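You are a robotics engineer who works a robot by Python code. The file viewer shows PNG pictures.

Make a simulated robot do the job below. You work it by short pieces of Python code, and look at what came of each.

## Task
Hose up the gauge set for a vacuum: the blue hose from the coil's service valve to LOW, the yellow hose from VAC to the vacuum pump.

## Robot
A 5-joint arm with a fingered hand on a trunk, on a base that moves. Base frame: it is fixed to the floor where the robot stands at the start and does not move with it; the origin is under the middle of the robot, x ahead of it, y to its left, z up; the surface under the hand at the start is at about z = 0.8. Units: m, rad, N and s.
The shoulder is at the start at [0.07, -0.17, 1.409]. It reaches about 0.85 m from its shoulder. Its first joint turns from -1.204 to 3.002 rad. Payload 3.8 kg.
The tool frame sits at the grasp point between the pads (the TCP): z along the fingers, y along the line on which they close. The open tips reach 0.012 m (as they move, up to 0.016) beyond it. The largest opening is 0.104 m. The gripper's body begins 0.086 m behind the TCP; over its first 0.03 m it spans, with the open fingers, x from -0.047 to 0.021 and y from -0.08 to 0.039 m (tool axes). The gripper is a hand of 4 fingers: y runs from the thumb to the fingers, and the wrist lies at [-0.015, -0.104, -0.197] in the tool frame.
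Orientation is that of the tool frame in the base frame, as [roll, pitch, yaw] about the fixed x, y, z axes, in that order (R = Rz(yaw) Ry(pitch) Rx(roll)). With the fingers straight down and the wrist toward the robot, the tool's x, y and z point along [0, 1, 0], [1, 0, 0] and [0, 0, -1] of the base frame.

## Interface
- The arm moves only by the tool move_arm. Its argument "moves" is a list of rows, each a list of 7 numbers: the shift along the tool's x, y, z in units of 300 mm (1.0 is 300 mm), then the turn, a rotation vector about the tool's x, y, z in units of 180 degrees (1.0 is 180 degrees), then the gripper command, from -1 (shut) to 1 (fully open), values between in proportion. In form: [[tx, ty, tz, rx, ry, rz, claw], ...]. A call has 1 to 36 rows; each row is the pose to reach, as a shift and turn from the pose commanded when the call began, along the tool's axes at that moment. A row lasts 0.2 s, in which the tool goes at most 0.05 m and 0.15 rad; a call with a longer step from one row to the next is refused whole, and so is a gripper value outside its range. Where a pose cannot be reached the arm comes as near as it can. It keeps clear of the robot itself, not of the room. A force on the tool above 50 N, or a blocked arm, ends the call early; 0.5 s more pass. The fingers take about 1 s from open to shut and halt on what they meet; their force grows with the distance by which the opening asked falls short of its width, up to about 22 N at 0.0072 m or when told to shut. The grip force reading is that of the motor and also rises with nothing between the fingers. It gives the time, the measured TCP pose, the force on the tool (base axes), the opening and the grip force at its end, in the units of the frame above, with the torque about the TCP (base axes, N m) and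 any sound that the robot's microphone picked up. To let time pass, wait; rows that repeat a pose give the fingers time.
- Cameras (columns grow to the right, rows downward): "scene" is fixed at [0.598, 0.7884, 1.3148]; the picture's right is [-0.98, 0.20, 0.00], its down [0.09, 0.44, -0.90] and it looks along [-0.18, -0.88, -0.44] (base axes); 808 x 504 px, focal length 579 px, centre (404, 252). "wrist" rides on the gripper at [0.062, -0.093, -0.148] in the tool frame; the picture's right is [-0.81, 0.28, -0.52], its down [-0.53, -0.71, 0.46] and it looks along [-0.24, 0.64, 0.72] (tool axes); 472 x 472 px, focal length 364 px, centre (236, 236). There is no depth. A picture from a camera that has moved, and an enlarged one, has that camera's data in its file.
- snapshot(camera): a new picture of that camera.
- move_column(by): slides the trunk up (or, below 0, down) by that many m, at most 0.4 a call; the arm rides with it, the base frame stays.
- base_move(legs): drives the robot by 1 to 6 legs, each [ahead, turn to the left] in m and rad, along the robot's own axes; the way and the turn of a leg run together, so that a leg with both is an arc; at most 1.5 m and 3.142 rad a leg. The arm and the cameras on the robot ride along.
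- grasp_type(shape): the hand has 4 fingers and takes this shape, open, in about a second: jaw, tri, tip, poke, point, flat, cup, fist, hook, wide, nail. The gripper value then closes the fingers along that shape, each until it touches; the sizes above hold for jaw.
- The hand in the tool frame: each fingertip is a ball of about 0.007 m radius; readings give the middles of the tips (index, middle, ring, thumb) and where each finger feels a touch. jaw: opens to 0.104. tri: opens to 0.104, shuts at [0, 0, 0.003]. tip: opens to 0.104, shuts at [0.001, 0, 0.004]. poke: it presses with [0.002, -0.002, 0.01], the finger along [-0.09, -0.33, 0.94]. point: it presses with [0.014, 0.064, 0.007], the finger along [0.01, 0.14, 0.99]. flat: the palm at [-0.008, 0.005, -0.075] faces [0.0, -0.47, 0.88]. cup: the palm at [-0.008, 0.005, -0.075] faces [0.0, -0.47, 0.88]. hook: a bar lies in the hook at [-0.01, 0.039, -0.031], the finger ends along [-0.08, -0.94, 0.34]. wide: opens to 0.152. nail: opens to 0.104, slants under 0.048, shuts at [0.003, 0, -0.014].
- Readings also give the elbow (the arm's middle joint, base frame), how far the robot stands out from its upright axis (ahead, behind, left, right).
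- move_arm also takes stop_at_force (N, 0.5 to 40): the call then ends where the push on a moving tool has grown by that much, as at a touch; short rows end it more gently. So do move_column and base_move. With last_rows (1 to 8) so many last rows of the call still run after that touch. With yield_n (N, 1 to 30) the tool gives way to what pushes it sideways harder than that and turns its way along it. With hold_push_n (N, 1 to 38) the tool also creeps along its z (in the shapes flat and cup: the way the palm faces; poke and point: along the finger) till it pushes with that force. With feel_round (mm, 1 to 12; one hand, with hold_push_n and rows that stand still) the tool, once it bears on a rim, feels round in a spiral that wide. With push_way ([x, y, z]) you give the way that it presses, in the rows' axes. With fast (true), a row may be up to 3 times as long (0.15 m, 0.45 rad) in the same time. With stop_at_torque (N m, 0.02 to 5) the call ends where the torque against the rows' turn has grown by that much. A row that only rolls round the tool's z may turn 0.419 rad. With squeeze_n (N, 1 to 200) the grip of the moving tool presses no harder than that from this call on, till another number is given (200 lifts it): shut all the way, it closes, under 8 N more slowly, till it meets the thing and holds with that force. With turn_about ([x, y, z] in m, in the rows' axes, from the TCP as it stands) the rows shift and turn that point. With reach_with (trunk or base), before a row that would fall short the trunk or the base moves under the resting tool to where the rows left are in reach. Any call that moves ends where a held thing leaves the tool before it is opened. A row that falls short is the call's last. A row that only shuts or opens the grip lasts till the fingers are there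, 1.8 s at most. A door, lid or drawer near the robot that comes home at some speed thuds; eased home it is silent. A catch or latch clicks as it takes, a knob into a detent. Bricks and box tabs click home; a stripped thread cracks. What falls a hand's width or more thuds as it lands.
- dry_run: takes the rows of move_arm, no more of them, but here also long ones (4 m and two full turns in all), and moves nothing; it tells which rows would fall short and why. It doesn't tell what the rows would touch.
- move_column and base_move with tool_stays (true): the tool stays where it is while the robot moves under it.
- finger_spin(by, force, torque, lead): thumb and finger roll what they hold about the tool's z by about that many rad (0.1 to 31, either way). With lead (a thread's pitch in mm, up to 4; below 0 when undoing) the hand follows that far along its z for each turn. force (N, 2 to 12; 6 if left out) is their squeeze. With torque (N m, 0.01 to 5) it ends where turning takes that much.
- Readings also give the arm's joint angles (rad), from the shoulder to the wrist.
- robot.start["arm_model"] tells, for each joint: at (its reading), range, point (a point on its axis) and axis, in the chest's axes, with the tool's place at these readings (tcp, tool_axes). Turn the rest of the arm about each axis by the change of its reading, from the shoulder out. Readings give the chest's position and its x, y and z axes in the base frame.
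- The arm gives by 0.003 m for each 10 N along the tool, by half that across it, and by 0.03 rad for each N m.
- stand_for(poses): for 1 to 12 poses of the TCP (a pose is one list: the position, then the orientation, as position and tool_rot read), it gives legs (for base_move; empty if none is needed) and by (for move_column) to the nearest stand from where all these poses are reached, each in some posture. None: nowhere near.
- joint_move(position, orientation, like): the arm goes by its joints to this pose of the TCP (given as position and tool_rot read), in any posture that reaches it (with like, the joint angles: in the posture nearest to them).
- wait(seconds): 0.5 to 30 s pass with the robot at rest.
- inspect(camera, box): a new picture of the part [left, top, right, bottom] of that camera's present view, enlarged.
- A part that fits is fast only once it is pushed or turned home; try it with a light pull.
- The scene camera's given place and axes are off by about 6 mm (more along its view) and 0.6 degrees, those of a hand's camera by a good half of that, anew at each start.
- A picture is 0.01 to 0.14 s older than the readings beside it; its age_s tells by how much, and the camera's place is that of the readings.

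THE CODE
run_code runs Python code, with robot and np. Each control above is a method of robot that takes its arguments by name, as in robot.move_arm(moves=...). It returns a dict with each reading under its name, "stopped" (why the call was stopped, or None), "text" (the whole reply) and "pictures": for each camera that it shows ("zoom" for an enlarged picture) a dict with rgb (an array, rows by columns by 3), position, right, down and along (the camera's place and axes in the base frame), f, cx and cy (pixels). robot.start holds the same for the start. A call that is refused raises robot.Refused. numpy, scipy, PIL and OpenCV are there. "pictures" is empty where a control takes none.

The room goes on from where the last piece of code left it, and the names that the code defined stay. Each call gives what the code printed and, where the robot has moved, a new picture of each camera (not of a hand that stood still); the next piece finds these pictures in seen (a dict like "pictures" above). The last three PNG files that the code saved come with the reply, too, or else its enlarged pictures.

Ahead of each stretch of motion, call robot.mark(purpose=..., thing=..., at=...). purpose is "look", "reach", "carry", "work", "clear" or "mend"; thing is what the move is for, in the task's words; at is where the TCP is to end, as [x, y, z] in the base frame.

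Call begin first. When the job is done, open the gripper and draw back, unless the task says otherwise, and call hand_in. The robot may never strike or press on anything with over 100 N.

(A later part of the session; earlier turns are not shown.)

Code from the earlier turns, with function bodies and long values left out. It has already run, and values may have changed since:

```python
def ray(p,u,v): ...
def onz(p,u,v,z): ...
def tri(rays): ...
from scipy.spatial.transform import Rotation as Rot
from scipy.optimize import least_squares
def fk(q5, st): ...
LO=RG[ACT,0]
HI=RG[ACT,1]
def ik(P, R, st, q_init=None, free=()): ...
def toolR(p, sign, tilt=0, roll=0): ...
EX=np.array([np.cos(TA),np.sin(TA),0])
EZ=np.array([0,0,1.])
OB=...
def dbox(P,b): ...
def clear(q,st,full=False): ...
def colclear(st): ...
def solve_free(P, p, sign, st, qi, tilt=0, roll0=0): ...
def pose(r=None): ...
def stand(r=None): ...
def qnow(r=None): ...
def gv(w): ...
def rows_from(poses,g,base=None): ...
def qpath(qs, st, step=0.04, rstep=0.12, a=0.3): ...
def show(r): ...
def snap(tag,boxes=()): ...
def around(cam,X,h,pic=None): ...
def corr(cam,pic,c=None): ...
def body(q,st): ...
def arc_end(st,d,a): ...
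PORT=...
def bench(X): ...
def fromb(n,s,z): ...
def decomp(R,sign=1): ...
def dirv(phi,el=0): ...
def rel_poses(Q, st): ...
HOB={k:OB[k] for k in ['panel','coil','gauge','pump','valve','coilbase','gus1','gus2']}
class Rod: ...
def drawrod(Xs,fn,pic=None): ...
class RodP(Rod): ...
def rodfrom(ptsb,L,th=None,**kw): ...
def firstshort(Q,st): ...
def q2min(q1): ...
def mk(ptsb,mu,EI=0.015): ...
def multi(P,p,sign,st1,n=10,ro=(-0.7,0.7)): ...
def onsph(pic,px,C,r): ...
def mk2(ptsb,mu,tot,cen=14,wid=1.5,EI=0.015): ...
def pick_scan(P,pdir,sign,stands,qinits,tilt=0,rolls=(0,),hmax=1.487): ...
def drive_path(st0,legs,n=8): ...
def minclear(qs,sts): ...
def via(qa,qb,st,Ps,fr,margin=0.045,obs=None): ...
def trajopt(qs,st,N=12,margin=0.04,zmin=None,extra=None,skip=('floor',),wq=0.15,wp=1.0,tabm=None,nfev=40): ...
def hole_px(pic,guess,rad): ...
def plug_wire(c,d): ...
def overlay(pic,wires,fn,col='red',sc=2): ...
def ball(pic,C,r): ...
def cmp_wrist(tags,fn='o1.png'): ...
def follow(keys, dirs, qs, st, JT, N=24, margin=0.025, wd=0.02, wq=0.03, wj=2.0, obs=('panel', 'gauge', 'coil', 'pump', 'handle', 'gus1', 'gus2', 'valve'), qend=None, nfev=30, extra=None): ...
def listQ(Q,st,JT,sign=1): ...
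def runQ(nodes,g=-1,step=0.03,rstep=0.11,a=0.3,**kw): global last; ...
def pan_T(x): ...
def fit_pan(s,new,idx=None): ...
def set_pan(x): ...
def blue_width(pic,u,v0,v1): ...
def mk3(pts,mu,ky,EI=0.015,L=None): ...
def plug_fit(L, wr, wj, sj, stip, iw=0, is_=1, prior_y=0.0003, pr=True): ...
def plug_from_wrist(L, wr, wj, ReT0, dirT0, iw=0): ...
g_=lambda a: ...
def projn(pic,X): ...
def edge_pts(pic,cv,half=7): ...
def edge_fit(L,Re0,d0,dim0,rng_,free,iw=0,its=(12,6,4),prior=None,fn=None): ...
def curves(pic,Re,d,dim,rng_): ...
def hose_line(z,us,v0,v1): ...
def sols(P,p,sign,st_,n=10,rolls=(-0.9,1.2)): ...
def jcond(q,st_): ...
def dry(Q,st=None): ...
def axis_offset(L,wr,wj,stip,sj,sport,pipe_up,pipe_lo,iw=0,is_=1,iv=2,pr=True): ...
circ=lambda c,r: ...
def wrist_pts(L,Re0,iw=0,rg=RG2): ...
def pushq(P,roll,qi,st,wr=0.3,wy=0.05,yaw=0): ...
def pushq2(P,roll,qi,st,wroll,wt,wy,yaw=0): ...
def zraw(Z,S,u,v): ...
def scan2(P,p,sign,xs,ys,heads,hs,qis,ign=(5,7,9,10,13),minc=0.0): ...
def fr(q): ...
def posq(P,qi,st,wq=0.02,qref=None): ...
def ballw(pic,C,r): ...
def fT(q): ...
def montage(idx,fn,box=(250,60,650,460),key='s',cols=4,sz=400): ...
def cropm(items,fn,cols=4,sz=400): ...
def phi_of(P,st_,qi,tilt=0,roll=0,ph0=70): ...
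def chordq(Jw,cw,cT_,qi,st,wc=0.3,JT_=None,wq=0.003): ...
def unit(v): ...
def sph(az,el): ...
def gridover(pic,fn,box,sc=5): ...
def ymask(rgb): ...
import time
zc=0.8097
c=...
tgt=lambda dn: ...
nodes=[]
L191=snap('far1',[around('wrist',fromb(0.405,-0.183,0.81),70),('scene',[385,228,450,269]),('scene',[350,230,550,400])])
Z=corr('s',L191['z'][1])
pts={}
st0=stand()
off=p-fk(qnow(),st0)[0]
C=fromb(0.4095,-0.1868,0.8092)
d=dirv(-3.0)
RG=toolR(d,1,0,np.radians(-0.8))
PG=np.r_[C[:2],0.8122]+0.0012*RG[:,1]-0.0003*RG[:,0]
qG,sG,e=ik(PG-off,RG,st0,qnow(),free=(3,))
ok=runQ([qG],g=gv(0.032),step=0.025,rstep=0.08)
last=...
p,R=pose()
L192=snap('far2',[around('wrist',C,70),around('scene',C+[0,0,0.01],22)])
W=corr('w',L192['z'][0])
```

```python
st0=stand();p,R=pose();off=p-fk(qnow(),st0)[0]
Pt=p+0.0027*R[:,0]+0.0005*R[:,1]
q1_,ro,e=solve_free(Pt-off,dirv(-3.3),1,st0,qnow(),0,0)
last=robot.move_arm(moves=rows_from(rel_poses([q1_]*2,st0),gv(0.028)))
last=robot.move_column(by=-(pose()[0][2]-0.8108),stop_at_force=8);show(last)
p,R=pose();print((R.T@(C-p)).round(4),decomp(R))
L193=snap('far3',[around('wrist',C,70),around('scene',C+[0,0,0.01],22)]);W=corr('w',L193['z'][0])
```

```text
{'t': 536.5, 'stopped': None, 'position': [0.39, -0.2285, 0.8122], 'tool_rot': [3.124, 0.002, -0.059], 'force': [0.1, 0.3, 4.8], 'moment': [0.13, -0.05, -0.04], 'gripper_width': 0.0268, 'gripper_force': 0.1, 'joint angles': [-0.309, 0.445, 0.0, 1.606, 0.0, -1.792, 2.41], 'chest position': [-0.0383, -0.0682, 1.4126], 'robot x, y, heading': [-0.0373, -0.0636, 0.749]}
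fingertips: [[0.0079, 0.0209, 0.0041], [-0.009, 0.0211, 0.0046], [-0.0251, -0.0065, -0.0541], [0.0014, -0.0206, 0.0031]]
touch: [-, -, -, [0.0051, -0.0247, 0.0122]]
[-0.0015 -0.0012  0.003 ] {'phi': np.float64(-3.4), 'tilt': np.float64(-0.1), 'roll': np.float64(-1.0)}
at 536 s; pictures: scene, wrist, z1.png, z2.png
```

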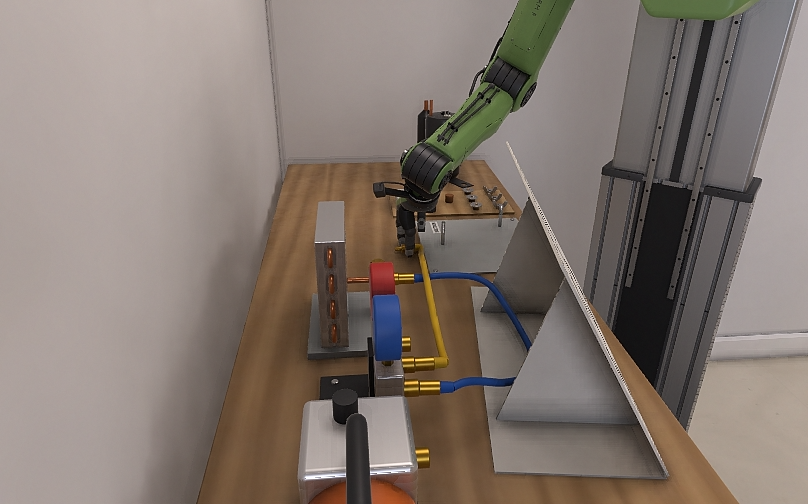

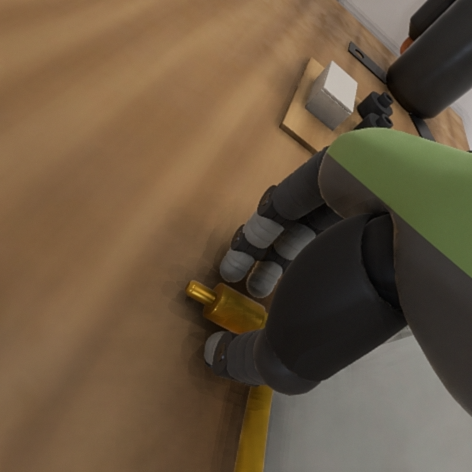

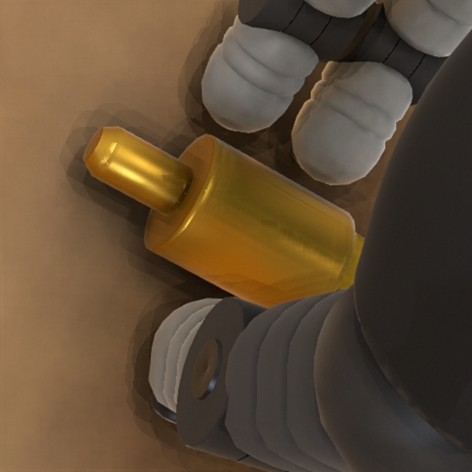

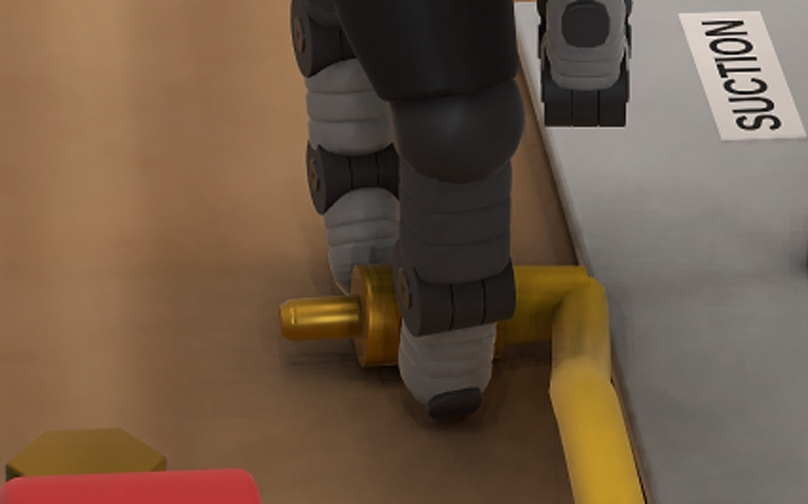

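```python
rows=[[0,0.0015/0.3,0,0,0,0,gv(w)] for w in (0.024,0.0205,0.017,0.017)]
last=robot.move_arm(moves=rows);show(last)
L194=snap('far4',[around('wrist',C,70)])
n_touch=last['text'].split('touch:')[1].split('\n')[0].count('[')-1 if 'touch:' in last['text'] else 0
if n_touch==3:
    last=robot.move_arm(moves=[[0,0,0,0,0,0,-1]]*3);show(last)
    L195=snap('far5',[around('wrist',C,70),around('scene',C+[0,0,0.01],22)])
```

```text
{'t': 538.1, 'stopped': None, 'position': [0.3902, -0.2305, 0.8108], 'tool_rot': [3.122, 0.001, -0.061], 'force': [0.3, 0.6, 3.7], 'moment': [0.0, 0.05, -0.02], 'gripper_width': 0.019, 'gripper_force': 6.9, 'joint angles': [-0.307, 0.445, 0.0, 1.599, 0.0, -1.789, 2.41], 'chest position': [-0.0379, -0.0682, 1.4125], 'robot x, y, heading': [-0.0373, -0.0636, 0.749]}
mean force: [0.23, 0.7, 3.46]
fingertips: [[0.0075, 0.0151, 0.0027], [-0.0092, 0.0148, 0.0028], [-0.0248, -0.0054, -0.0642], [0.0012, -0.0125, 0.0024]]
touch: [[0.0092, 0.0102, 0.0036], [-0.0078, 0.0085, 0.0025], -, [0.0013, -0.0089, 0.0042]]
joints allow a turn about the tool's z of: [0.0, 0.0]
{'t': 538.9, 'stopped': None, 'position': [0.3902, -0.2303, 0.8107], 'tool_rot': [3.125, 0.003, -0.064], 'force': [0.8, 1.5, 4.8], 'moment': [-0.02, 0.01, -0.03], 'gripper_width': 0.0174, 'gripper_force': 22.2, 'joint angles': [-0.307, 0.445, 0.0, 1.599, 0.0, -1.789, 2.41], 'chest position': [-0.0379, -0.0682, 1.4125], 'robot x, y, heading': [-0.0373, -0.0636, 0.749]}
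mean force: [0.4, 0.62, 4.28]
fingertips: [[0.009, 0.016, 0.0028], [-0.0086, 0.0142, 0.0018], [-0.0255, -0.0033, -0.066], [0.0013, -0.012, 0.0016]]
touch: [[0.0096, 0.0112, 0.0036], [-0.0083, 0.0094, 0.0022], -, [0.0009, -0.0087, 0.0031]]
joints allow a turn about the tool's z of: [0.0, 0.0]
at 539 s; pictures: scene, wrist, z1.png, z2.png
```

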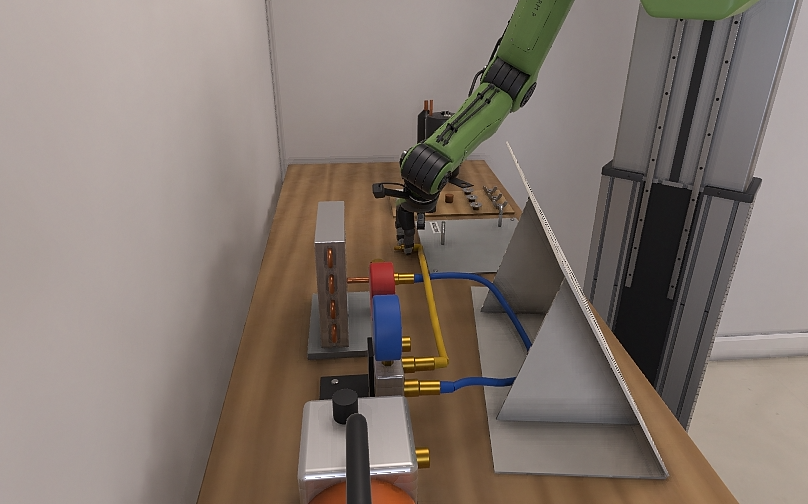

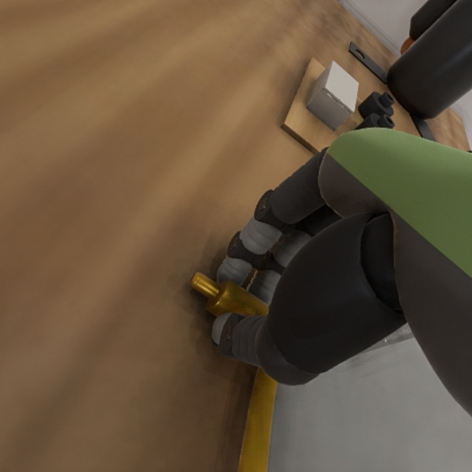

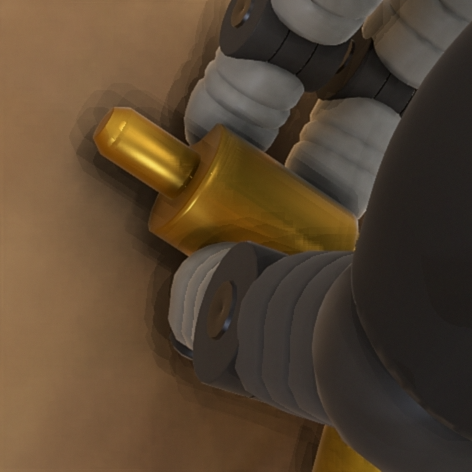

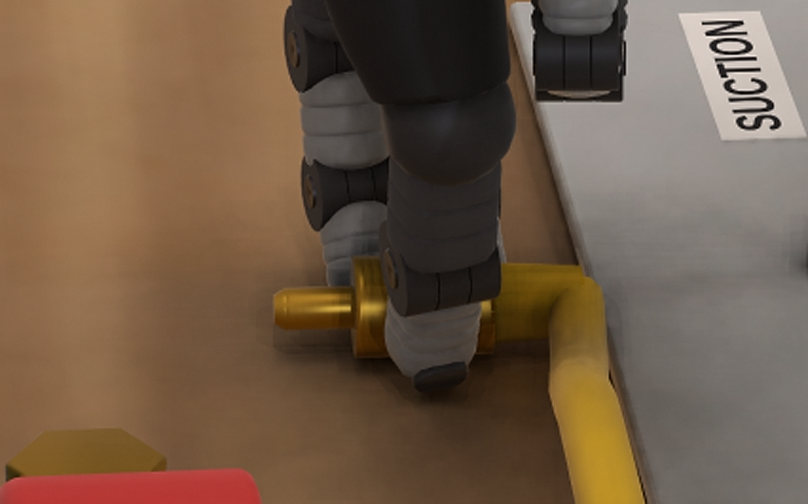

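```python
robot.mark(purpose='carry',thing='yellow hose',at=[float(v) for v in PORT['PUMP']-0.037*EX])
last=robot.move_column(by=1.48-stand()[3],stop_at_force=12);show(last)
p,R=pose();print(bench(p),decomp(R))
L196=snap('far6',[around('wrist',p,70),around('scene',p,22),('scene',[340,180,560,400])])
```

```text
{'t': 543.6, 'stopped': None, 'position': [0.3889, -0.2317, 0.8781], 'tool_rot': [3.12, 0.002, -0.06], 'force': [-0.3, 0.2, -0.7], 'moment': [0.02, -0.03, 0.01], 'gripper_width': 0.016, 'gripper_force': 21.4, 'joint angles': [-0.311, 0.449, 0.0, 1.606, 0.0, -1.794, 2.41], 'chest position': [-0.0385, -0.0696, 1.4765], 'robot x, y, heading': [-0.0373, -0.0636, 0.749]}
fingertips: [[0.0094, 0.0142, 0.0035], [-0.0089, 0.0142, 0.0029], [-0.0255, -0.0033, -0.066], [0.0013, -0.012, 0.0016]]
touch: [[0.0084, 0.0103, 0.0023], [-0.0086, 0.0098, 0.0028], -, [0.0007, -0.0075, 0.0017]]
[ 0.4103 -0.1912  0.8781] {'phi': np.float64(-3.4), 'tilt': np.float64(-0.1), 'roll': np.float64(-1.2)}
at 544 s; pictures: scene, wrist, z1.png, z2.png, z3.png
```

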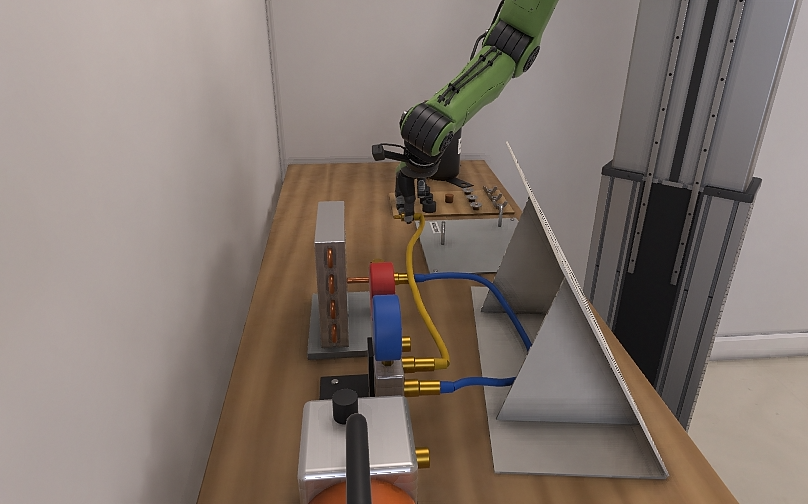

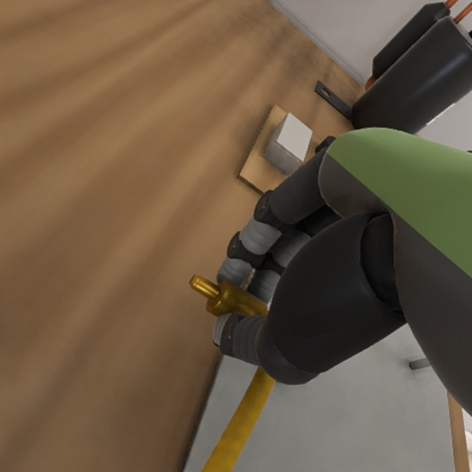

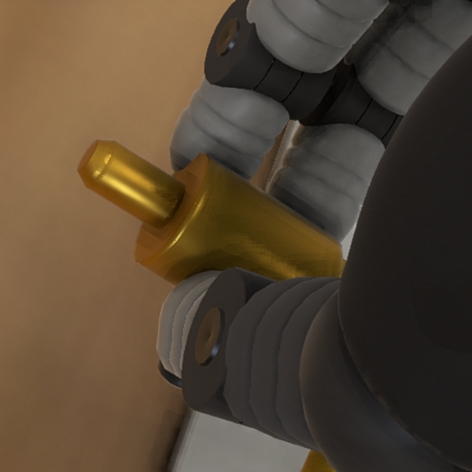

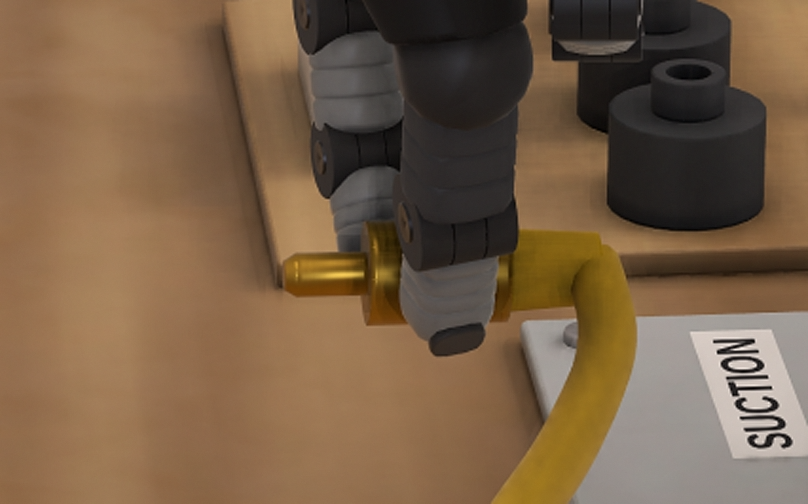

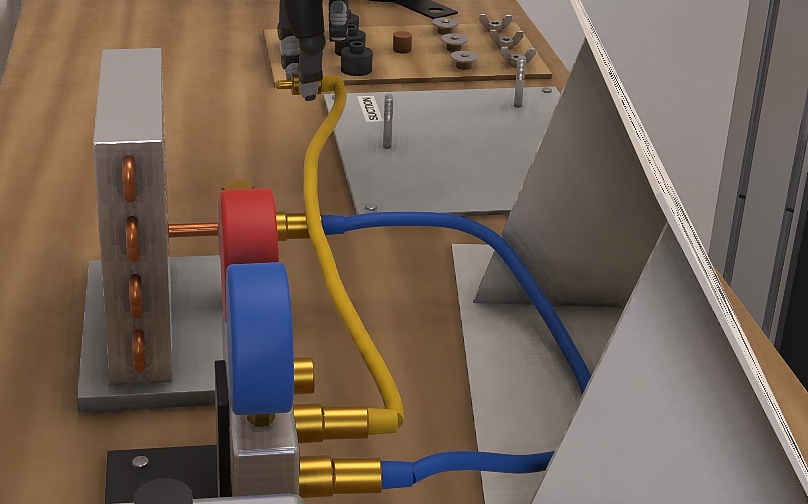

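```python
st0=stand(); print(st0,bench(PORT['PUMP'])); print({k:(bench(OB[k][0]).round(3),OB[k][1]) for k in ('panel','pump','handle','gauge','gus2','legFL','legFR')})
print(last['text'])
res=[]
for hd in (52,58,64,70,76):
  for d1 in (0,0.05,0.10,0.15,0.20):
    s_=arc_end(st0[:3],d1,np.radians(hd)-st0[2]);st_=np.r_[s_,1.4765];cc=colclear(st_)
    q=np.array([0.5,0.05,0.8,-1.3,2.6]);o=[]
    for dd in (0.05,0.0125):
        q,ro,e=solve_free(PORT['PUMP']-EX*dd+[0,0,0.003],EX,1,st_,q,0,0.5);o.append(round(np.degrees(ro)) if e<3e-4 else None)
        if dd==0.05: c={k:v for k,v in clear(q,st_,True).items() if v[0]<0.04}
    print(hd,d1,np.round(s_[:2],3),'col',round(cc,3),o,q.round(2),c)
```

```text
[-0.0385 -0.0696  0.7519  1.4765] [0.4501 0.4206 0.8712]
{'panel': (array([0.226, 0.191, 0.934]), array([0.15 , 0.21 , 0.003])), 'pump': (array([0.52 , 0.479, 0.851]), array([0.05 , 0.121, 0.051])), 'handle': (array([0.52 , 0.488, 0.932]), array([0.012 , 0.1125, 0.0325])), 'gauge': (array([0.489, 0.27 , 0.894]), array([0.0215, 0.073 , 0.0935])), 'gus2': (array([0.299, 0.307, 0.898]), array([0.105, 0.002, 0.02 ])), 'legFL': (array([0.155, 0.625, 0.375]), array([0.02 , 0.02 , 0.375])), 'legFR': (array([ 0.155, -0.751,  0.375]), array([0.02 , 0.02 , 0.375]))}
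t: 543.6
position: [0.3889, -0.2317, 0.8781]
tool_rot: [3.12, 0.002, -0.06]
force: [-0.3, 0.2, -0.7]
moment: [0.02, -0.03, 0.01]
gripper_width: 0.016
gripper_force: 21.4
shape: tri
fingertips: [[0.0094, 0.0142, 0.0035], [-0.0089, 0.0142, 0.0029], [-0.0255, -0.0033, -0.066], [0.0013, -0.012, 0.0016]]
touch: [[0.0084, 0.0103, 0.0023], [-0.0086, 0.0098, 0.0028], -, [0.0007, -0.0075, 0.0017]]
joint angles: [-0.311, 0.449, 0.0, 1.606, 0.0, -1.794, 2.41]
elbow: [0.1836, -0.2983, 1.1773]
trunk travel left (down, up): [-0.929, 0.011]
robot x, y, heading: [-0.0373, -0.0636, 0.749]
stands out: [0.343, 0.272, 0.309, 0.454]
chest position: [-0.0385, -0.0696, 1.4765]
chest axes: [[0.7304, 0.683, 0.0], [-0.683, 0.7304, 0.0001], [0.0001, -0.0001, 1.0]]
52 0 [-0.038 -0.07 ] col 0.078 [None, None] [ 0.83 -0.04  0.21 -0.85  2.62] {'panel': (0.006, 0), 'blow': (0.026, 10)}
52 0.05 [-0.005 -0.033] col 0.048 [45, None] [ 0.81 -0.04  0.21 -0.96  2.61] {'panel': (0.016, 0), 'blow': (0.034, 10)}
52 0.1 [0.029 0.004] col 0.018 [47, 42] [ 0.45 -0.05  0.88 -1.26  2.6 ] {'panel': (0.012, 19), 'blow': (0.032, 8)}
52 0.15 [0.063 0.041] col -0.012 [49, 43] [ 0.25 -0.06  1.19 -1.35  2.59] {'panel': (0.005, 18), 'blow': (0.029, 8)}
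52 0.2 [0.096 0.078] col -0.041 [50, 45] [ 0.08 -0.07  1.41 -1.37  2.58] {'panel': (0.0, 18), 'blow': (0.027, 8)}
58 0 [-0.038 -0.07 ] col 0.064 [None, None] [ 0.85  0.04  0.18 -0.92  2.66] {'panel': (0.007, 0), 'blow': (0.027, 10)}
58 0.05 [-0.007 -0.031] col 0.036 [38, None] [ 0.84  0.04  0.17 -1.04  2.66] {'panel': (0.016, 0), 'blow': (0.033, 10)}
58 0.1 [0.025 0.007] col 0.009 [39, 34] [ 0.49  0.03  0.84 -1.39  2.67] {'panel': (0.016, 0), 'blow': (0.033, 10)}
58 0.15 [0.057 0.046] col -0.019 [40, 34] [ 0.29  0.02  1.16 -1.49  2.68] {'panel': (0.011, 18), 'blow': (0.033, 10)}
58 0.2 [0.088 0.084] col -0.047 [42, 35] [ 0.12  0.02  1.39 -1.54  2.68] {'panel': (0.007, 18), 'blow': (0.033, 10)}
64 0 [-0.038 -0.07 ] col 0.051 [None, None] [ 0.87  0.12  0.12 -0.98  2.7 ] {'panel': (0.005, 1), 'blow': (0.028, 10)}
64 0.05 [-0.009 -0.03 ] col 0.026 [29, None] [ 0.87  0.12  0.11 -1.1   2.69] {'panel': (0.023, 0), 'blow': (0.035, 10)}
64 0.1 [0.021 0.01 ] col 0.0 [28, 24] [ 0.56  0.11  0.71 -1.48  2.72] {'panel': (0.02, 20), 'blow': (0.035, 10)}
64 0.15 [0.05 0.05] col -0.025 [29, 23] [ 0.36  0.1   1.04 -1.64  2.74] {'panel': (0.017, 19), 'blow': (0.035, 10)}
64 0.2 [0.08 0.09] col -0.051 [30, 22] [ 0.2   0.1   1.28 -1.72  2.76] {'panel': (0.014, 18), 'blow': (0.034, 10)}
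70 0 [-0.038 -0.07 ] col 0.039 [None, None] [ 0.9   0.2   0.05 -1.02  2.73] {'panel': (0.004, 1), 'blow': (0.029, 10)}
70 0.05 [-0.011 -0.028] col 0.016 [22, None] [ 0.89  0.2   0.03 -1.14  2.72] {'panel': (0.035, 2), 'blow': (0.038, 10)}
70 0.1 [0.016 0.013] col -0.007 [16, 15] [ 0.68  0.19  0.45 -1.5   2.75] {'panel': (0.025, 19)}
70 0.15 [0.043 0.054] col -0.03 [14, 11] [ 0.47  0.18  0.82 -1.73  2.78] {'panel': (0.017, 19)}
70 0.2 [0.071 0.096] col -0.053 [13, 8] [ 0.31  0.17  1.07 -1.86  2.8 ] {'panel': (0.014, 19)}
76 0 [-0.038 -0.07 ] col 0.028 [None, None] [ 0.9   0.28  0.03 -1.1   2.76] {'panel': (0.008, 2), 'blow': (0.032, 10)}
76 0.05 [-0.014 -0.027] col 0.007 [None, None] [ 0.88  0.28  0.03 -1.22  2.75] {'panel': (0.039, 2)}
76 0.1 [0.011 0.015] col -0.013 [6, None] [ 0.85  0.28  0.03 -1.34  2.75] {}
76 0.15 [0.036 0.058] col -0.034 [0, 0] [ 0.61  0.26  0.48 -1.71  2.78] {'panel': (0.029, 18)}
76 0.2 [0.061 0.1  ] col -0.054 [-4, -5] [ 0.44  0.24  0.74 -1.9   2.81] {'panel': (0.019, 17)}
at 544 s; pictures: none, as the robot has not moved
```

```python
st0=stand()
def nearq(P,ph,st_,qi,wr=0.03,roll=0,tilt=0,wt=0.1,wp=0.1):
    Rw=toolR(dirv(ph),1,np.radians(tilt),np.radians(roll))
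    def f(q):
        p,r,_=fk(q,st_);e=Rot.from_matrix(Rw.T@r).as_rotvec()
        return np.r_[5*(p-P),wr*e[0],wt*e[1],wp*e[2],5*max(q2min(q[0])+0.03-q[1],0)]
    return least_squares(f,np.clip(qi,LO+0.051,HI-0.051),bounds=(LO+0.05,HI-0.05)).x
q=qnow()
for P in [(0.415,-0.175,0.98),(0.425,-0.13,1.06),(0.44,-0.066,1.13),(0.44,-0.03,1.15)]:
    for ph in (0,25,50):
        q_=nearq(fromb(*P),ph,st0,q);p_,r_,_=fk(q_,st0);print(P,ph,q_.round(2),[float(v) for v in decomp(r_).values()],(np.linalg.norm(p_-fromb(*P))*1e3).round(1))
        if ph==25: qq=q_
    q=qq
print()
out=[]
for a1 in (66,70,74,78):
  for d1 in (0,0.03):
    for d2 in (0.08,0.11,0.14,0.17):
      for a2 in (0,-6,-12):
        legs=[(d1,np.radians(a1)-st0[2]),(d2,np.radians(a2))];pth=drive_path(st0,legs,10);cc=min(colclear(s) for s in pth)
        if cc<0.011: continue
        st_=pth[-1];q=np.array([0.5,0.05,0.8,-1.3,2.6]);o=[];ok=True
        for dd in (0.04,0.0125):
            q,ro,e=solve_free(PORT['PUMP']-EX*dd+[0,0,0.003],EX,1,st_,q,0,0.5);o.append(round(np.degrees(ro)));ok&=e<3e-4
            if dd==0.04: c={k:v for k,v in clear(q,st_,True).items() if v[0]<0.04 and k=='panel'}
        if ok and q[2]>0.3: out.append((o,a1,d1,d2,a2,round(cc,3),np.round(st_[:2],3).tolist(),q.round(2).tolist(),c))
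out.sort(key=lambda o:o[0][0]);[print(o) for o in out];
```

```text
(0.415, -0.175, 0.98) 0 [-0.46  0.58  2.07 -1.96  2.45] [5.5, 8.3, 0.4] 0.2
(0.415, -0.175, 0.98) 25 [-0.51  0.63  2.1  -1.87  2.12] [25.0, -0.0, 0.2] 0.0
(0.415, -0.175, 0.98) 50 [-0.69  0.76  2.16 -1.55  1.93] [50.0, -0.0, 2.7] 0.0
(0.425, -0.13, 1.06) 0 [-0.53  0.69  2.38 -1.96  2.58] [9.7, 21.5, 7.5] 0.5
(0.425, -0.13, 1.06) 25 [-0.51  0.72  2.37 -1.96  2.16] [31.4, 10.0, 1.0] 0.3
(0.425, -0.13, 1.06) 50 [-0.52  0.75  2.37 -1.9   1.82] [50.0, -0.0, -0.9] 0.0
(0.44, -0.066, 1.13) 0 [-0.36  0.7   2.46 -1.96  2.29] [25.6, 25.5, 8.0] 21.7
(0.44, -0.066, 1.13) 25 [-0.31  0.72  2.46 -1.96  1.63] [59.0, 6.7, -1.9] 16.8
(0.44, -0.066, 1.13) 50 [-0.28  0.71  2.46 -1.96  1.29] [74.3, -4.1, -2.5] 13.2
(0.44, -0.03, 1.15) 0 [-0.23  0.64  2.46 -1.96  1.88] [45.2, 20.4, 4.5] 27.2
(0.44, -0.03, 1.15) 25 [-0.18  0.64  2.46 -1.96  1.34] [70.9, 4.8, -1.7] 21.9
(0.44, -0.03, 1.15) 50 [-0.15  0.62  2.46 -1.96  1.03] [84.7, -4.6, -1.9] 18.6

([6, 6], 78, 0, 0.14, -6, np.float64(0.013), [-0.002, 0.066], [0.63, 0.27, 0.47, -1.61, 2.71], {'panel': (0.032, 18)})
([13, 12], 70, 0, 0.11, 0, np.float64(0.012), [-0.001, 0.034], [0.69, 0.22, 0.41, -1.5, 2.72], {'panel': (0.033, 19)})
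([16, 15], 74, 0, 0.11, -6, np.float64(0.018), [-0.003, 0.034], [0.66, 0.2, 0.49, -1.51, 2.71], {'panel': (0.029, 19)})
([16, 15], 74, 0.03, 0.08, -6, np.float64(0.012), [0.003, 0.031], [0.64, 0.19, 0.52, -1.52, 2.72], {'panel': (0.029, 19)})
([16, 15], 78, 0, 0.14, -12, np.float64(0.017), [0.005, 0.063], [0.52, 0.19, 0.74, -1.63, 2.7], {'panel': (0.023, 19)})
([17, 15], 78, 0.03, 0.11, -12, np.float64(0.012), [0.01, 0.061], [0.51, 0.18, 0.77, -1.63, 2.71], {'panel': (0.023, 19)})
([19, 17], 78, 0, 0.11, -12, np.float64(0.024), [-0.005, 0.035], [0.63, 0.18, 0.55, -1.5, 2.69], {'panel': (0.028, 19)})
([19, 18], 78, 0.03, 0.08, -12, np.float64(0.013), [0.001, 0.032], [0.62, 0.17, 0.58, -1.51, 2.7], {'panel': (0.028, 19)})
([20, 18], 66, 0, 0.11, 0, np.float64(0.012), [0.006, 0.031], [0.6, 0.16, 0.62, -1.53, 2.71], {'panel': (0.027, 19)})
([22, 21], 66, 0, 0.08, 0, np.float64(0.022), [-0.006, 0.003], [0.77, 0.16, 0.3, -1.32, 2.7], {'panel': (0.033, 20)})
([23, 21], 70, 0, 0.11, -6, np.float64(0.018), [0.004, 0.032], [0.57, 0.14, 0.68, -1.51, 2.7], {'panel': (0.027, 19)})
([24, 21], 70, 0.03, 0.08, -6, np.float64(0.013), [0.009, 0.029], [0.56, 0.14, 0.7, -1.52, 2.7], {'panel': (0.027, 19)})
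([25, 24], 70, 0, 0.08, -6, np.float64(0.027), [-0.007, 0.004], [0.73, 0.14, 0.38, -1.33, 2.69], {'panel': (0.03, 20)})
([25, 22], 74, 0, 0.14, -12, np.float64(0.016), [0.014, 0.06], [0.45, 0.13, 0.9, -1.59, 2.68], {'panel': (0.022, 19)})
([25, 22], 74, 0.03, 0.11, -12, np.float64(0.012), [0.018, 0.057], [0.44, 0.12, 0.92, -1.59, 2.69], {'panel': (0.022, 19)})
([26, 24], 74, 0, 0.11, -12, np.float64(0.025), [0.003, 0.032], [0.56, 0.12, 0.72, -1.49, 2.68], {'panel': (0.026, 20)})
([27, 24], 74, 0.03, 0.08, -12, np.float64(0.019), [0.007, 0.03], [0.55, 0.12, 0.74, -1.49, 2.68], {'panel': (0.026, 20)})
([28, 26], 74, 0, 0.08, -12, np.float64(0.031), [-0.009, 0.004], [0.71, 0.11, 0.44, -1.32, 2.67], {'panel': (0.029, 20)})
([31, 29], 66, 0, 0.08, -6, np.float64(0.031), [-0.002, 0.002], [0.66, 0.08, 0.55, -1.33, 2.67], {'panel': (0.027, 0)})
([31, 28], 66, 0, 0.11, -6, np.float64(0.02), [0.011, 0.028], [0.51, 0.09, 0.81, -1.47, 2.67], {'panel': (0.025, 19)})
([31, 28], 66, 0.03, 0.08, -6, np.float64(0.016), [0.015, 0.026], [0.5, 0.08, 0.82, -1.47, 2.68], {'panel': (0.025, 19)})
([32, 29], 70, 0, 0.14, -12, np.float64(0.016), [0.023, 0.056], [0.39, 0.07, 1.01, -1.52, 2.65], {'panel': (0.021, 18)})
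([33, 30], 70, 0, 0.11, -12, np.float64(0.026), [0.01, 0.029], [0.5, 0.06, 0.83, -1.44, 2.65], {'panel': (0.024, 19)})
([33, 30], 70, 0.03, 0.11, -12, np.float64(0.012), [0.026, 0.054], [0.38, 0.07, 1.02, -1.52, 2.66], {'panel': (0.02, 18)})
([34, 31], 70, 0, 0.08, -12, np.float64(0.036), [-0.003, 0.002], [0.64, 0.06, 0.57, -1.3, 2.65], {'panel': (0.025, 0)})
([34, 31], 70, 0.03, 0.08, -12, np.float64(0.023), [0.013, 0.027], [0.49, 0.06, 0.84, -1.43, 2.65], {'panel': (0.024, 19)})
([40, 37], 66, 0, 0.08, -12, np.float64(0.04), [0.001, -0.0], [0.6, 0.0, 0.64, -1.25, 2.61], {'panel': (0.025, 0)})
([40, 36], 66, 0, 0.11, -12, np.float64(0.028), [0.016, 0.025], [0.46, 0.01, 0.89, -1.36, 2.61], {'panel': (0.021, 19)})
([40, 36], 66, 0, 0.14, -12, np.float64(0.016), [0.031, 0.051], [0.35, 0.01, 1.07, -1.43, 2.61], {'panel': (0.016, 18)})
([40, 37], 66, 0.03, 0.08, -12, np.float64(0.026), [0.019, 0.024], [0.45, 0.0, 0.9, -1.36, 2.61], {'panel': (0.021, 19)})
([40, 36], 66, 0.03, 0.11, -12, np.float64(0.013), [0.034, 0.05], [0.34, 0.01, 1.08, -1.43, 2.61], {'panel': (0.016, 18)})
at 544 s; pictures: none, as the robot has not moved
```

```python
st0=stand();JTy=np.array([-0.029,0.0015,0.0025]);VJ=fromb(0.408,0.267,0.8703)
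def jq(J,ph,st_,qi,roll=0,tilt=0,wr=0.05,wt=0.05,wp=0.05,wq=0.0):
    Rw=toolR(dirv(ph),1,np.radians(tilt),np.radians(roll))
    def f(q):
        p,r,_=fk(q,st_);e=Rot.from_matrix(Rw.T@r).as_rotvec()
        return np.r_[8*(p+r@JTy-J),wr*e[0],wt*e[1],wp*e[2],5*max(q2min(q[0])+0.03-q[1],0),wq*(q-qi)]
    return least_squares(f,np.clip(qi,LO+0.051,HI-0.051),bounds=(LO+0.05,HI-0.05)).x
def info(q,st_):
    p,r,_=fk(q,st_);J=p+r@JTy;c=J-VJ
    return q.round(2),bench(J).round(3),[float(v) for v in decomp(r).values()],'chord',np.linalg.norm(c).round(3),{k:v for k,v in clear(q,st_,True).items() if v[0]<0.04}
legs=[(0,np.radians(71)-st0[2]),(0.115,np.radians(-4))];pth=drive_path(st0,legs,4);print(min(colclear(s) for s in pth),pth[-1])
for J in [(0.43,-0.11,1.10),(0.445,-0.095,1.115),(0.46,-0.085,1.125),(0.475,-0.08,1.13)]:
  for ph in (20,45):
    qA=jq(fromb(*J),ph,st0,np.array([-0.4,0.7,2.4,-1.9,2.0]));print(J,ph,*info(qA,st0))
    print('      turned',*info(qA,pth[3])[1:],'\n      driven',*info(qA,pth[-1])[1:])
```

```text
0.01459645495453031 [0.0027 0.0377 1.1694 1.4765]
(0.43, -0.11, 1.1) 20 [-0.4   0.76  2.46 -1.96  1.87] [ 0.431 -0.11   1.099] [49.3, 9.9, -1.4] chord 0.442 {}
      turned [0.394 0.111 1.099] [77.3, 9.9, -1.4] chord 0.278 {} 
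      driven [0.436 0.191 1.099] [73.3, 9.9, -1.4] chord 0.243 {}
(0.43, -0.11, 1.1) 45 [-0.39  0.75  2.46 -1.96  1.78] [ 0.43 -0.11  1.1 ] [53.1, 7.3, -1.8] chord 0.442 {}
      turned [0.394 0.11  1.1  ] [81.0, 7.3, -1.8] chord 0.278 {} 
      driven [0.436 0.191 1.1  ] [77.0, 7.3, -1.8] chord 0.243 {}
(0.445, -0.095, 1.115) 20 [-0.33  0.76  2.46 -1.96  1.76] [ 0.446 -0.095  1.114] [54.3, 9.8, -2.8] chord 0.438 {}
      turned [0.4   0.131 1.114] [82.3, 9.8, -2.8] chord 0.279 {} 
      driven [0.444 0.211 1.114] [78.3, 9.8, -2.8] chord 0.252 {}
(0.445, -0.095, 1.115) 45 [-0.32  0.75  2.46 -1.96  1.67] [ 0.445 -0.095  1.115] [58.1, 7.1, -3.1] chord 0.438 {}
      turned [0.4   0.131 1.115] [86.0, 7.1, -3.1] chord 0.28 {} 
      driven [0.443 0.211 1.115] [82.0, 7.1, -3.1] chord 0.253 {}
(0.46, -0.085, 1.125) 20 [-0.31  0.79  2.46 -1.96  1.98] [ 0.46  -0.085  1.125] [45.1, 19.0, -2.0] chord 0.437 {}
      turned [0.409 0.147 1.125] [73.0, 19.0, -2.0] chord 0.281 {} 
      driven [0.453 0.226 1.125] [69.0, 19.0, -2.0] chord 0.261 {}
(0.46, -0.085, 1.125) 45 [-0.28  0.77  2.45 -1.96  1.76] [ 0.46  -0.085  1.125] [54.3, 12.0, -3.8] chord 0.438 {}
      turned [0.408 0.146 1.125] [82.3, 12.0, -3.8] chord 0.282 {} 
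      driven [0.453 0.226 1.125] [78.3, 12.0, -3.8] chord 0.262 {}
(0.475, -0.08, 1.13) 20 [-0.29  0.81  2.44 -1.96  2.13] [ 0.475 -0.08   1.13 ] [37.9, 24.7, -0.6] chord 0.439 {}
      turned [0.419 0.158 1.13 ] [65.8, 24.7, -0.6] chord 0.282 {} 
      driven [0.464 0.237 1.13 ] [61.8, 24.7, -0.6] chord 0.267 {}
(0.475, -0.08, 1.13) 45 [-0.23  0.77  2.42 -1.96  1.73] [ 0.475 -0.08   1.13 ] [54.6, 12.0, -4.7] chord 0.439 {}
      turned [0.419 0.158 1.13 ] [82.5, 12.0, -4.7] chord 0.282 {} 
      driven [0.464 0.237 1.13 ] [78.5, 12.0, -4.7] chord 0.267 {}
at 544 s; pictures: none, as the robot has not moved
```

```python
print(HOB.keys())
FS=np.array([[-0.009,0.015,0.003,0.0075],[-0.009,0.021,-0.007,0.0085],[-0.009,0.026,-0.017,0.009],[-0.009,0.032,-0.03,0.009],[-0.009,0.036,-0.045,0.009],[-0.009,0.03,-0.06,0.009],
 [0,-0.012,0.002,0.0075],[0,-0.025,-0.013,0.009],[0,-0.033,-0.033,0.009],[0,-0.037,-0.055,0.013],
 [-0.026,-0.003,-0.066,0.008],[-0.027,0.008,-0.052,0.009],[-0.028,0.022,-0.045,0.009],[-0.028,0.028,-0.06,0.009],[-0.028,-0.008,-0.092,0.02],[-0.022,-0.05,-0.125,0.028]])
class RodH(Rod):
    S=np.zeros((0,3));Sr=np.zeros(0)
    def contacts(s,X):
        out=Rod.contacts(s,X);P=s.W@X
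        if len(s.S):
            D=P[:,None]-s.S[None];dn=np.linalg.norm(D,axis=2);pen=s.r+s.Sr[None]-dn
            for i in np.nonzero(pen.max(1)>0)[0]:
                k=pen[i].argmax();out.append((i,pen[i,k],D[i,k]/dn[i,k]))
        return out
    def hand(s,q,st_):
        p,r,_=fk(q,st_);B,rr=body(q,st_);s.S=np.vstack([B,p+FS[:,:3]@r.T]);s.Sr=np.r_[rr,FS[:,3]];return p,r
def newrod(EI=0.02,mu=0.5):
    obs=dict(HOB);obs.update({k:OB[k] for k in ('bsv','blow') })
    p,R=pose();J=p+R@JTy;u=np.linspace(0,1,21)[:,None]
    X=VJ+(J-VJ)*u+np.sin(np.pi*u)*(0.04*EX+0.022*EZ)
    r=RodH(X,0.473,EI=EI,w=1.0,mu=mu,obs=obs)
    for i in range(8): r.step()
    return r
def simulate(r,seq,pr=4,ds=0.006):
    Xs=[];rec=[]
    for k in range(1,len(seq)):
        (qa,sa),(qb,sb)=seq[k-1],seq[k];pa,ra,_=fk(qa,sa);pb,rb,_=fk(qb,sb)
        n=max(1,int(np.ceil(max(np.linalg.norm(pb-pa)/ds,Rot.from_matrix(rb@ra.T).magnitude()/0.04))))
        for i in range(1,n+1):
            p,R=r.hand(qa+(qb-qa)*i/n,sa+(sb-sa)*i/n);F=r.step(B=p+R@JTy)
        P=r.W@r.X;dh=(np.linalg.norm(P[:,None]-r.S[None],axis=2)-r.Sr[None]).min()-r.r
        t=R.T@unit(r.X[-2]-r.X[-1]);ap=bench(r.X[10])
        hits=[nm for nm,b in r.obs.items() if dbox(P,b).min()<r.r+0.0005]
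        rec.append((k,bench(r.X[-1]).round(3),'Ft',(R.T@F).round(2),'dir',t.round(2),'apex',ap.round(3),'hand',round(dh,3),hits))
        Xs.append(r.X.copy())
        if pr and k%pr==0 or k==len(seq)-1: print(*rec[-1])
    return Xs,rec
def plan(JA=(0.445,-0.095,1.115),phA=20,a1=71,d2=0.115,a2=-4,down=None):
    st0=stand();q=qnow();n1=[]
    for J,ph in (((0.39,-0.185,0.94),3),((0.405,-0.16,1.02),18),((0.425,-0.128,1.075),30),(JA,phA)):
        q=jq(fromb(*J),ph,st0,q);n1.append(q)
    Q1=qpath([qnow()]+n1,st0,step=0.02,rstep=0.08)
    legs=[(0,np.radians(a1)-st0[2]),(d2,np.radians(a2))];pth=drive_path(st0,legs,7);st1=pth[-1]
    n2=[];q=n1[-1]
    for J,ph,ro in down:
        q=jq(fromb(*J),ph,st1,q,roll=ro);n2.append(q);print('  ',*info(q,st1))
    qE,ro,e=solve_free(PORT['PUMP']-EX*0.04+[0,0,0.003],EX,1,st1,q,0,0.3);n2.append(qE);print('  ',*info(qE,st1))
    Q2=qpath([n1[-1]]+n2,st1,step=0.02,rstep=0.08)
    return n1,legs,n2,[(qnow(),st0)]+[(q,st0) for q in Q1]+[(n1[-1],s) for s in pth]+[(q,st1) for q in Q2],(len(Q1),len(pth),len(Q2))
down=[((0.40,0.28,1.115),62,10),((0.385,0.36,1.075),42,15),((0.385,0.415,1.0),22,15),((0.383,0.428,0.925),5,15)]
n1,legs,n2,seq,lens=plan(down=down);print(lens)
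t0=time.time();r=newrod();Xs,rec=simulate(r,seq,pr=2);print(time.time()-t0)
drawrod(Xs[3::7]+[Xs[-1]],'a.png',corr('s',L196['s']))
```

```text
dict_keys(['panel', 'coil', 'gauge', 'pump', 'valve', 'coilbase', 'gus1', 'gus2', 'ports', 'svport', 'pport'])
   [-0.15  0.53  2.44 -1.96  1.75] [0.4   0.28  1.115] [71.8, 20.2, 7.9] chord 0.245 {}
   [ 0.07  0.33  2.13 -1.96  1.96] [0.385 0.36  1.075] [47.9, 19.3, 22.5] chord 0.226 {'panel': (0.039, 29)}
   [ 0.32  0.21  1.55 -1.96  2.25] [0.385 0.415 1.   ] [24.0, 3.6, 25.0] chord 0.198 {}
   [ 0.5   0.17  1.   -1.81  2.56] [0.383 0.428 0.925] [4.0, -2.7, 17.4] chord 0.172 {}
   [ 0.51  0.15  0.78 -1.62  2.75] [0.381 0.42  0.871] [-5.8, -0.0, 17.2] chord 0.155 {'panel': (0.027, 19), 'pump': (0.039, 9)}
(20, 14, 30)
2 [ 0.382 -0.193  0.887] Ft [-0.2   1.18  0.12] dir [ 0.41 -0.91 -0.03] apex [0.44  0.035 0.888] hand 0.008 ['bsv']
4 [ 0.384 -0.192  0.912] Ft [-0.17  0.99  0.07] dir [ 0.44 -0.89  0.09] apex [0.441 0.035 0.889] hand 0.008 ['bsv']
6 [ 0.392 -0.183  0.945] Ft [-0.3   1.07 -0.06] dir [ 0.52 -0.8   0.29] apex [0.451 0.037 0.89 ] hand 0.006 ['bsv']
8 [ 0.398 -0.175  0.979] Ft [-0.17  0.62 -0.  ] dir [ 0.53 -0.69  0.49] apex [0.448 0.037 0.892] hand 0.008 ['bsv']
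10 [ 0.403 -0.164  1.012] Ft [-0.21  0.51  0.  ] dir [ 0.46 -0.58  0.67] apex [0.436 0.035 0.894] hand 0.012 ['bsv']
12 [ 0.414 -0.147  1.042] Ft [-0.27  0.46 -0.01] dir [ 0.33 -0.49  0.81] apex [0.427 0.035 0.897] hand 0.012 ['bsv']
14 [ 0.424 -0.13   1.072] Ft [-0.33  0.37 -0.01] dir [ 0.21 -0.45  0.87] apex [0.416 0.037 0.908] hand 0.012 []
16 [ 0.432 -0.112  1.093] Ft [-0.39  0.36 -0.09] dir [ 0.19 -0.36  0.91] apex [0.421 0.039 0.916] hand 0.012 []
18 [ 0.44  -0.1    1.108] Ft [-0.42  0.33 -0.11] dir [ 0.18 -0.32  0.93] apex [0.425 0.041 0.922] hand 0.012 []
20 [ 0.446 -0.095  1.114] Ft [-0.43  0.32 -0.13] dir [ 0.18 -0.31  0.93] apex [0.429 0.042 0.926] hand 0.012 []
22 [ 0.446 -0.056  1.114] Ft [-0.52  0.36 -0.26] dir [-0.01 -0.15  0.99] apex [0.433 0.042 0.906] hand 0.012 []
24 [0.437 0.021 1.114] Ft [-0.47  0.38 -1.54] dir [-0.52  0.11  0.85] apex [0.434 0.042 0.899] hand 0.012 ['bsv']
26 [0.416 0.095 1.114] Ft [-0.54  0.16 -0.76] dir [-0.69  0.15  0.71] apex [0.433 0.053 0.899] hand 0.012 ['bsv']
28 [0.4   0.131 1.114] Ft [-0.58  0.06 -0.67] dir [-0.8   0.06  0.6 ] apex [0.414 0.057 0.907] hand 0.012 []
30 [0.414 0.158 1.114] Ft [-0.52  0.09 -0.74] dir [-0.87  0.01  0.49] apex [0.41  0.06  0.918] hand 0.012 []
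32 [0.429 0.185 1.114] Ft [-0.45  0.16 -0.78] dir [-0.92  0.06  0.39] apex [0.423 0.066 0.931] hand 0.012 []
34 [0.444 0.211 1.114] Ft [-0.34  0.26 -0.81] dir [-0.93  0.19  0.31] apex [0.451 0.075 0.944] hand 0.012 []
36 [0.437 0.22  1.113] Ft [-0.22  0.24 -0.86] dir [-0.92  0.32  0.25] apex [0.465 0.081 0.948] hand 0.012 []
38 [0.426 0.236 1.112] Ft [-0.12  0.18 -0.9 ] dir [-0.89  0.44  0.11] apex [0.474 0.09  0.959] hand 0.012 []
40 [0.41  0.261 1.113] Ft [ 0.05  0.06 -0.91] dir [-0.85  0.52 -0.09] apex [0.474 0.102 0.979] hand 0.012 []
42 [0.394 0.296 1.115] Ft [ 0.26 -0.13 -0.86] dir [-0.78  0.53 -0.33] apex [0.463 0.12  1.007] hand 0.012 []
44 [0.387 0.327 1.102] Ft [ 0.41 -0.31 -0.78] dir [-0.64  0.55 -0.54] apex [0.455 0.135 1.024] hand 0.012 []
46 [0.385 0.351 1.082] Ft [ 0.47 -0.47 -0.7 ] dir [-0.47  0.55 -0.69] apex [0.453 0.151 1.035] hand 0.011 []
48 [0.386 0.378 1.061] Ft [ 0.48 -0.6  -0.58] dir [-0.24  0.56 -0.79] apex [0.467 0.179 1.046] hand -0.0 []
50 [0.386 0.398 1.037] Ft [ 0.35 -0.79 -0.51] dir [-0.25  0.4  -0.88] apex [0.437 0.191 1.058] hand -0.0 []
52 [0.386 0.411 1.012] Ft [ 0.35 -0.93 -0.41] dir [-0.23  0.29 -0.93] apex [0.419 0.208 1.065] hand -0.0 []
54 [0.385 0.419 0.988] Ft [ 0.27 -1.03 -0.28] dir [-0.24  0.2  -0.95] apex [0.4   0.224 1.069] hand -0.0 []
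56 [0.386 0.431 0.961] Ft [ 0.14 -1.12 -0.16] dir [-0.55  0.03 -0.83] apex [0.323 0.253 1.054] hand 0.012 []
58 [0.384 0.429 0.928] Ft [ 0.02 -1.15 -0.04] dir [-0.5  -0.01 -0.87] apex [0.321 0.27  1.051] hand 0.012 ['panel']
60 [0.381 0.423 0.901] Ft [-0.12 -1.18  0.11] dir [-0.47 -0.11 -0.87] apex [0.319 0.286 1.046] hand 0.012 ['panel']
62 [0.381 0.421 0.882] Ft [-0.19 -1.17  0.28] dir [-0.45 -0.22 -0.87] apex [0.317 0.304 1.042] hand 0.012 ['panel']
64 [0.381 0.42  0.871] Ft [-0.21 -1.16  0.4 ] dir [-0.44 -0.29 -0.85] apex [0.316 0.317 1.039] hand 0.012 ['panel']
2.644279956817627
at 544 s; pictures: a.png
```

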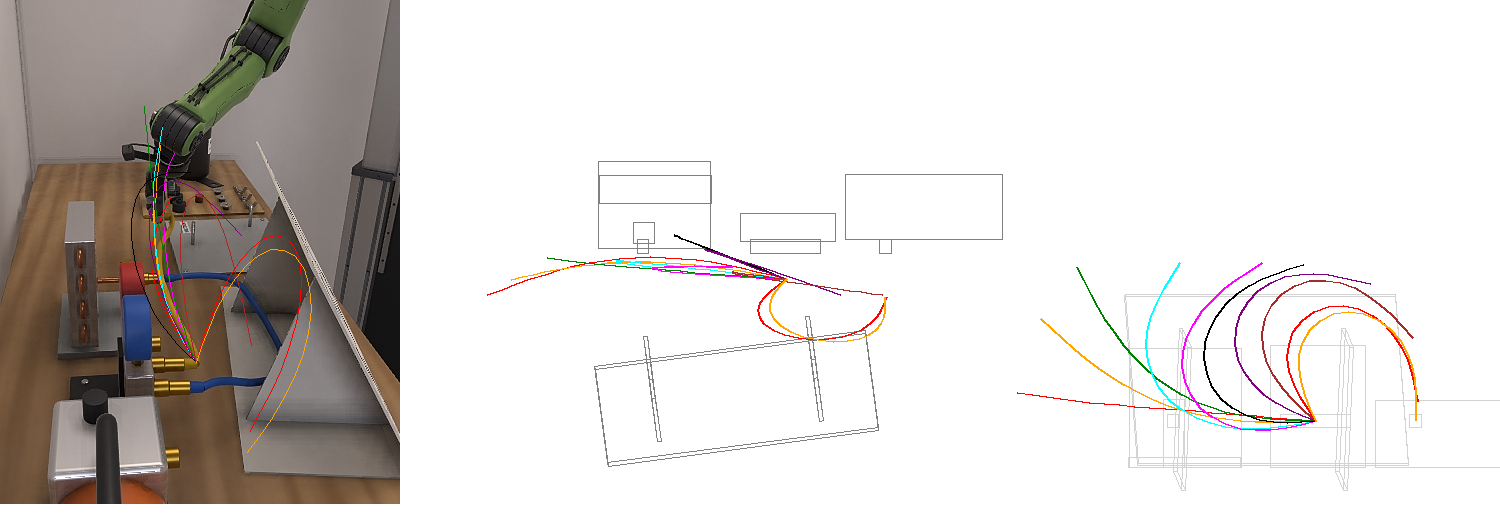

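```python
for J in [(0.425,-0.085,1.135),(0.43,-0.075,1.145),(0.44,-0.065,1.155),(0.42,-0.095,1.12)]:
  for ph,ti in ((20,20),(45,10),(60,0)):
    qA=jq(fromb(*J),ph,st0,np.array([-0.4,0.7,2.4,-1.9,2.0]),tilt=ti,wr=0.02,wt=0.02,wp=0.02);print(J,ph,*info(qA,st0))
```

```text
(0.425, -0.085, 1.135) 20 [-0.23  0.58  2.46 -1.96  0.43] [ 0.437 -0.083  1.12 ] [115.5, -23.8, 10.1] chord 0.431 {}
(0.425, -0.085, 1.135) 45 [-0.23  0.58  2.46 -1.96  0.41] [ 0.437 -0.083  1.12 ] [116.1, -24.0, 10.4] chord 0.431 {}
(0.425, -0.085, 1.135) 60 [-0.23  0.58  2.46 -1.96  0.4 ] [ 0.437 -0.083  1.12 ] [116.6, -24.2, 10.6] chord 0.431 {}
(0.43, -0.075, 1.145) 20 [-0.19  0.57  2.46 -1.96  0.42] [ 0.445 -0.072  1.128] [115.0, -23.0, 8.4] chord 0.427 {}
(0.43, -0.075, 1.145) 45 [-0.19  0.57  2.46 -1.96  0.41] [ 0.445 -0.072  1.128] [115.5, -23.2, 8.6] chord 0.427 {}
(0.43, -0.075, 1.145) 60 [-0.19  0.57  2.46 -1.96  0.4 ] [ 0.445 -0.072  1.128] [115.9, -23.3, 8.8] chord 0.427 {}
(0.44, -0.065, 1.155) 20 [-0.15  0.57  2.46 -1.96  0.42] [ 0.455 -0.062  1.139] [114.0, -22.3, 6.1] chord 0.427 {}
(0.44, -0.065, 1.155) 45 [-0.15  0.57  2.46 -1.96  0.41] [ 0.455 -0.062  1.139] [114.5, -22.6, 6.3] chord 0.427 {}
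(0.44, -0.065, 1.155) 60 [-0.15  0.57  2.46 -1.96  0.4 ] [ 0.455 -0.062  1.139] [114.9, -22.7, 6.5] chord 0.427 {}
(0.42, -0.095, 1.12) 20 [-0.27  0.58  2.46 -1.96  0.46] [ 0.427 -0.094  1.111] [114.7, -23.9, 11.7] chord 0.434 {}
(0.42, -0.095, 1.12) 45 [-0.27  0.58  2.46 -1.96  0.44] [ 0.427 -0.094  1.111] [115.8, -24.2, 12.1] chord 0.434 {}
(0.42, -0.095, 1.12) 60 [-0.27  0.58  2.46 -1.96  0.42] [ 0.427 -0.094  1.111] [116.6, -24.5, 12.4] chord 0.434 {}
at 544 s; pictures: none, as the robot has not moved
```

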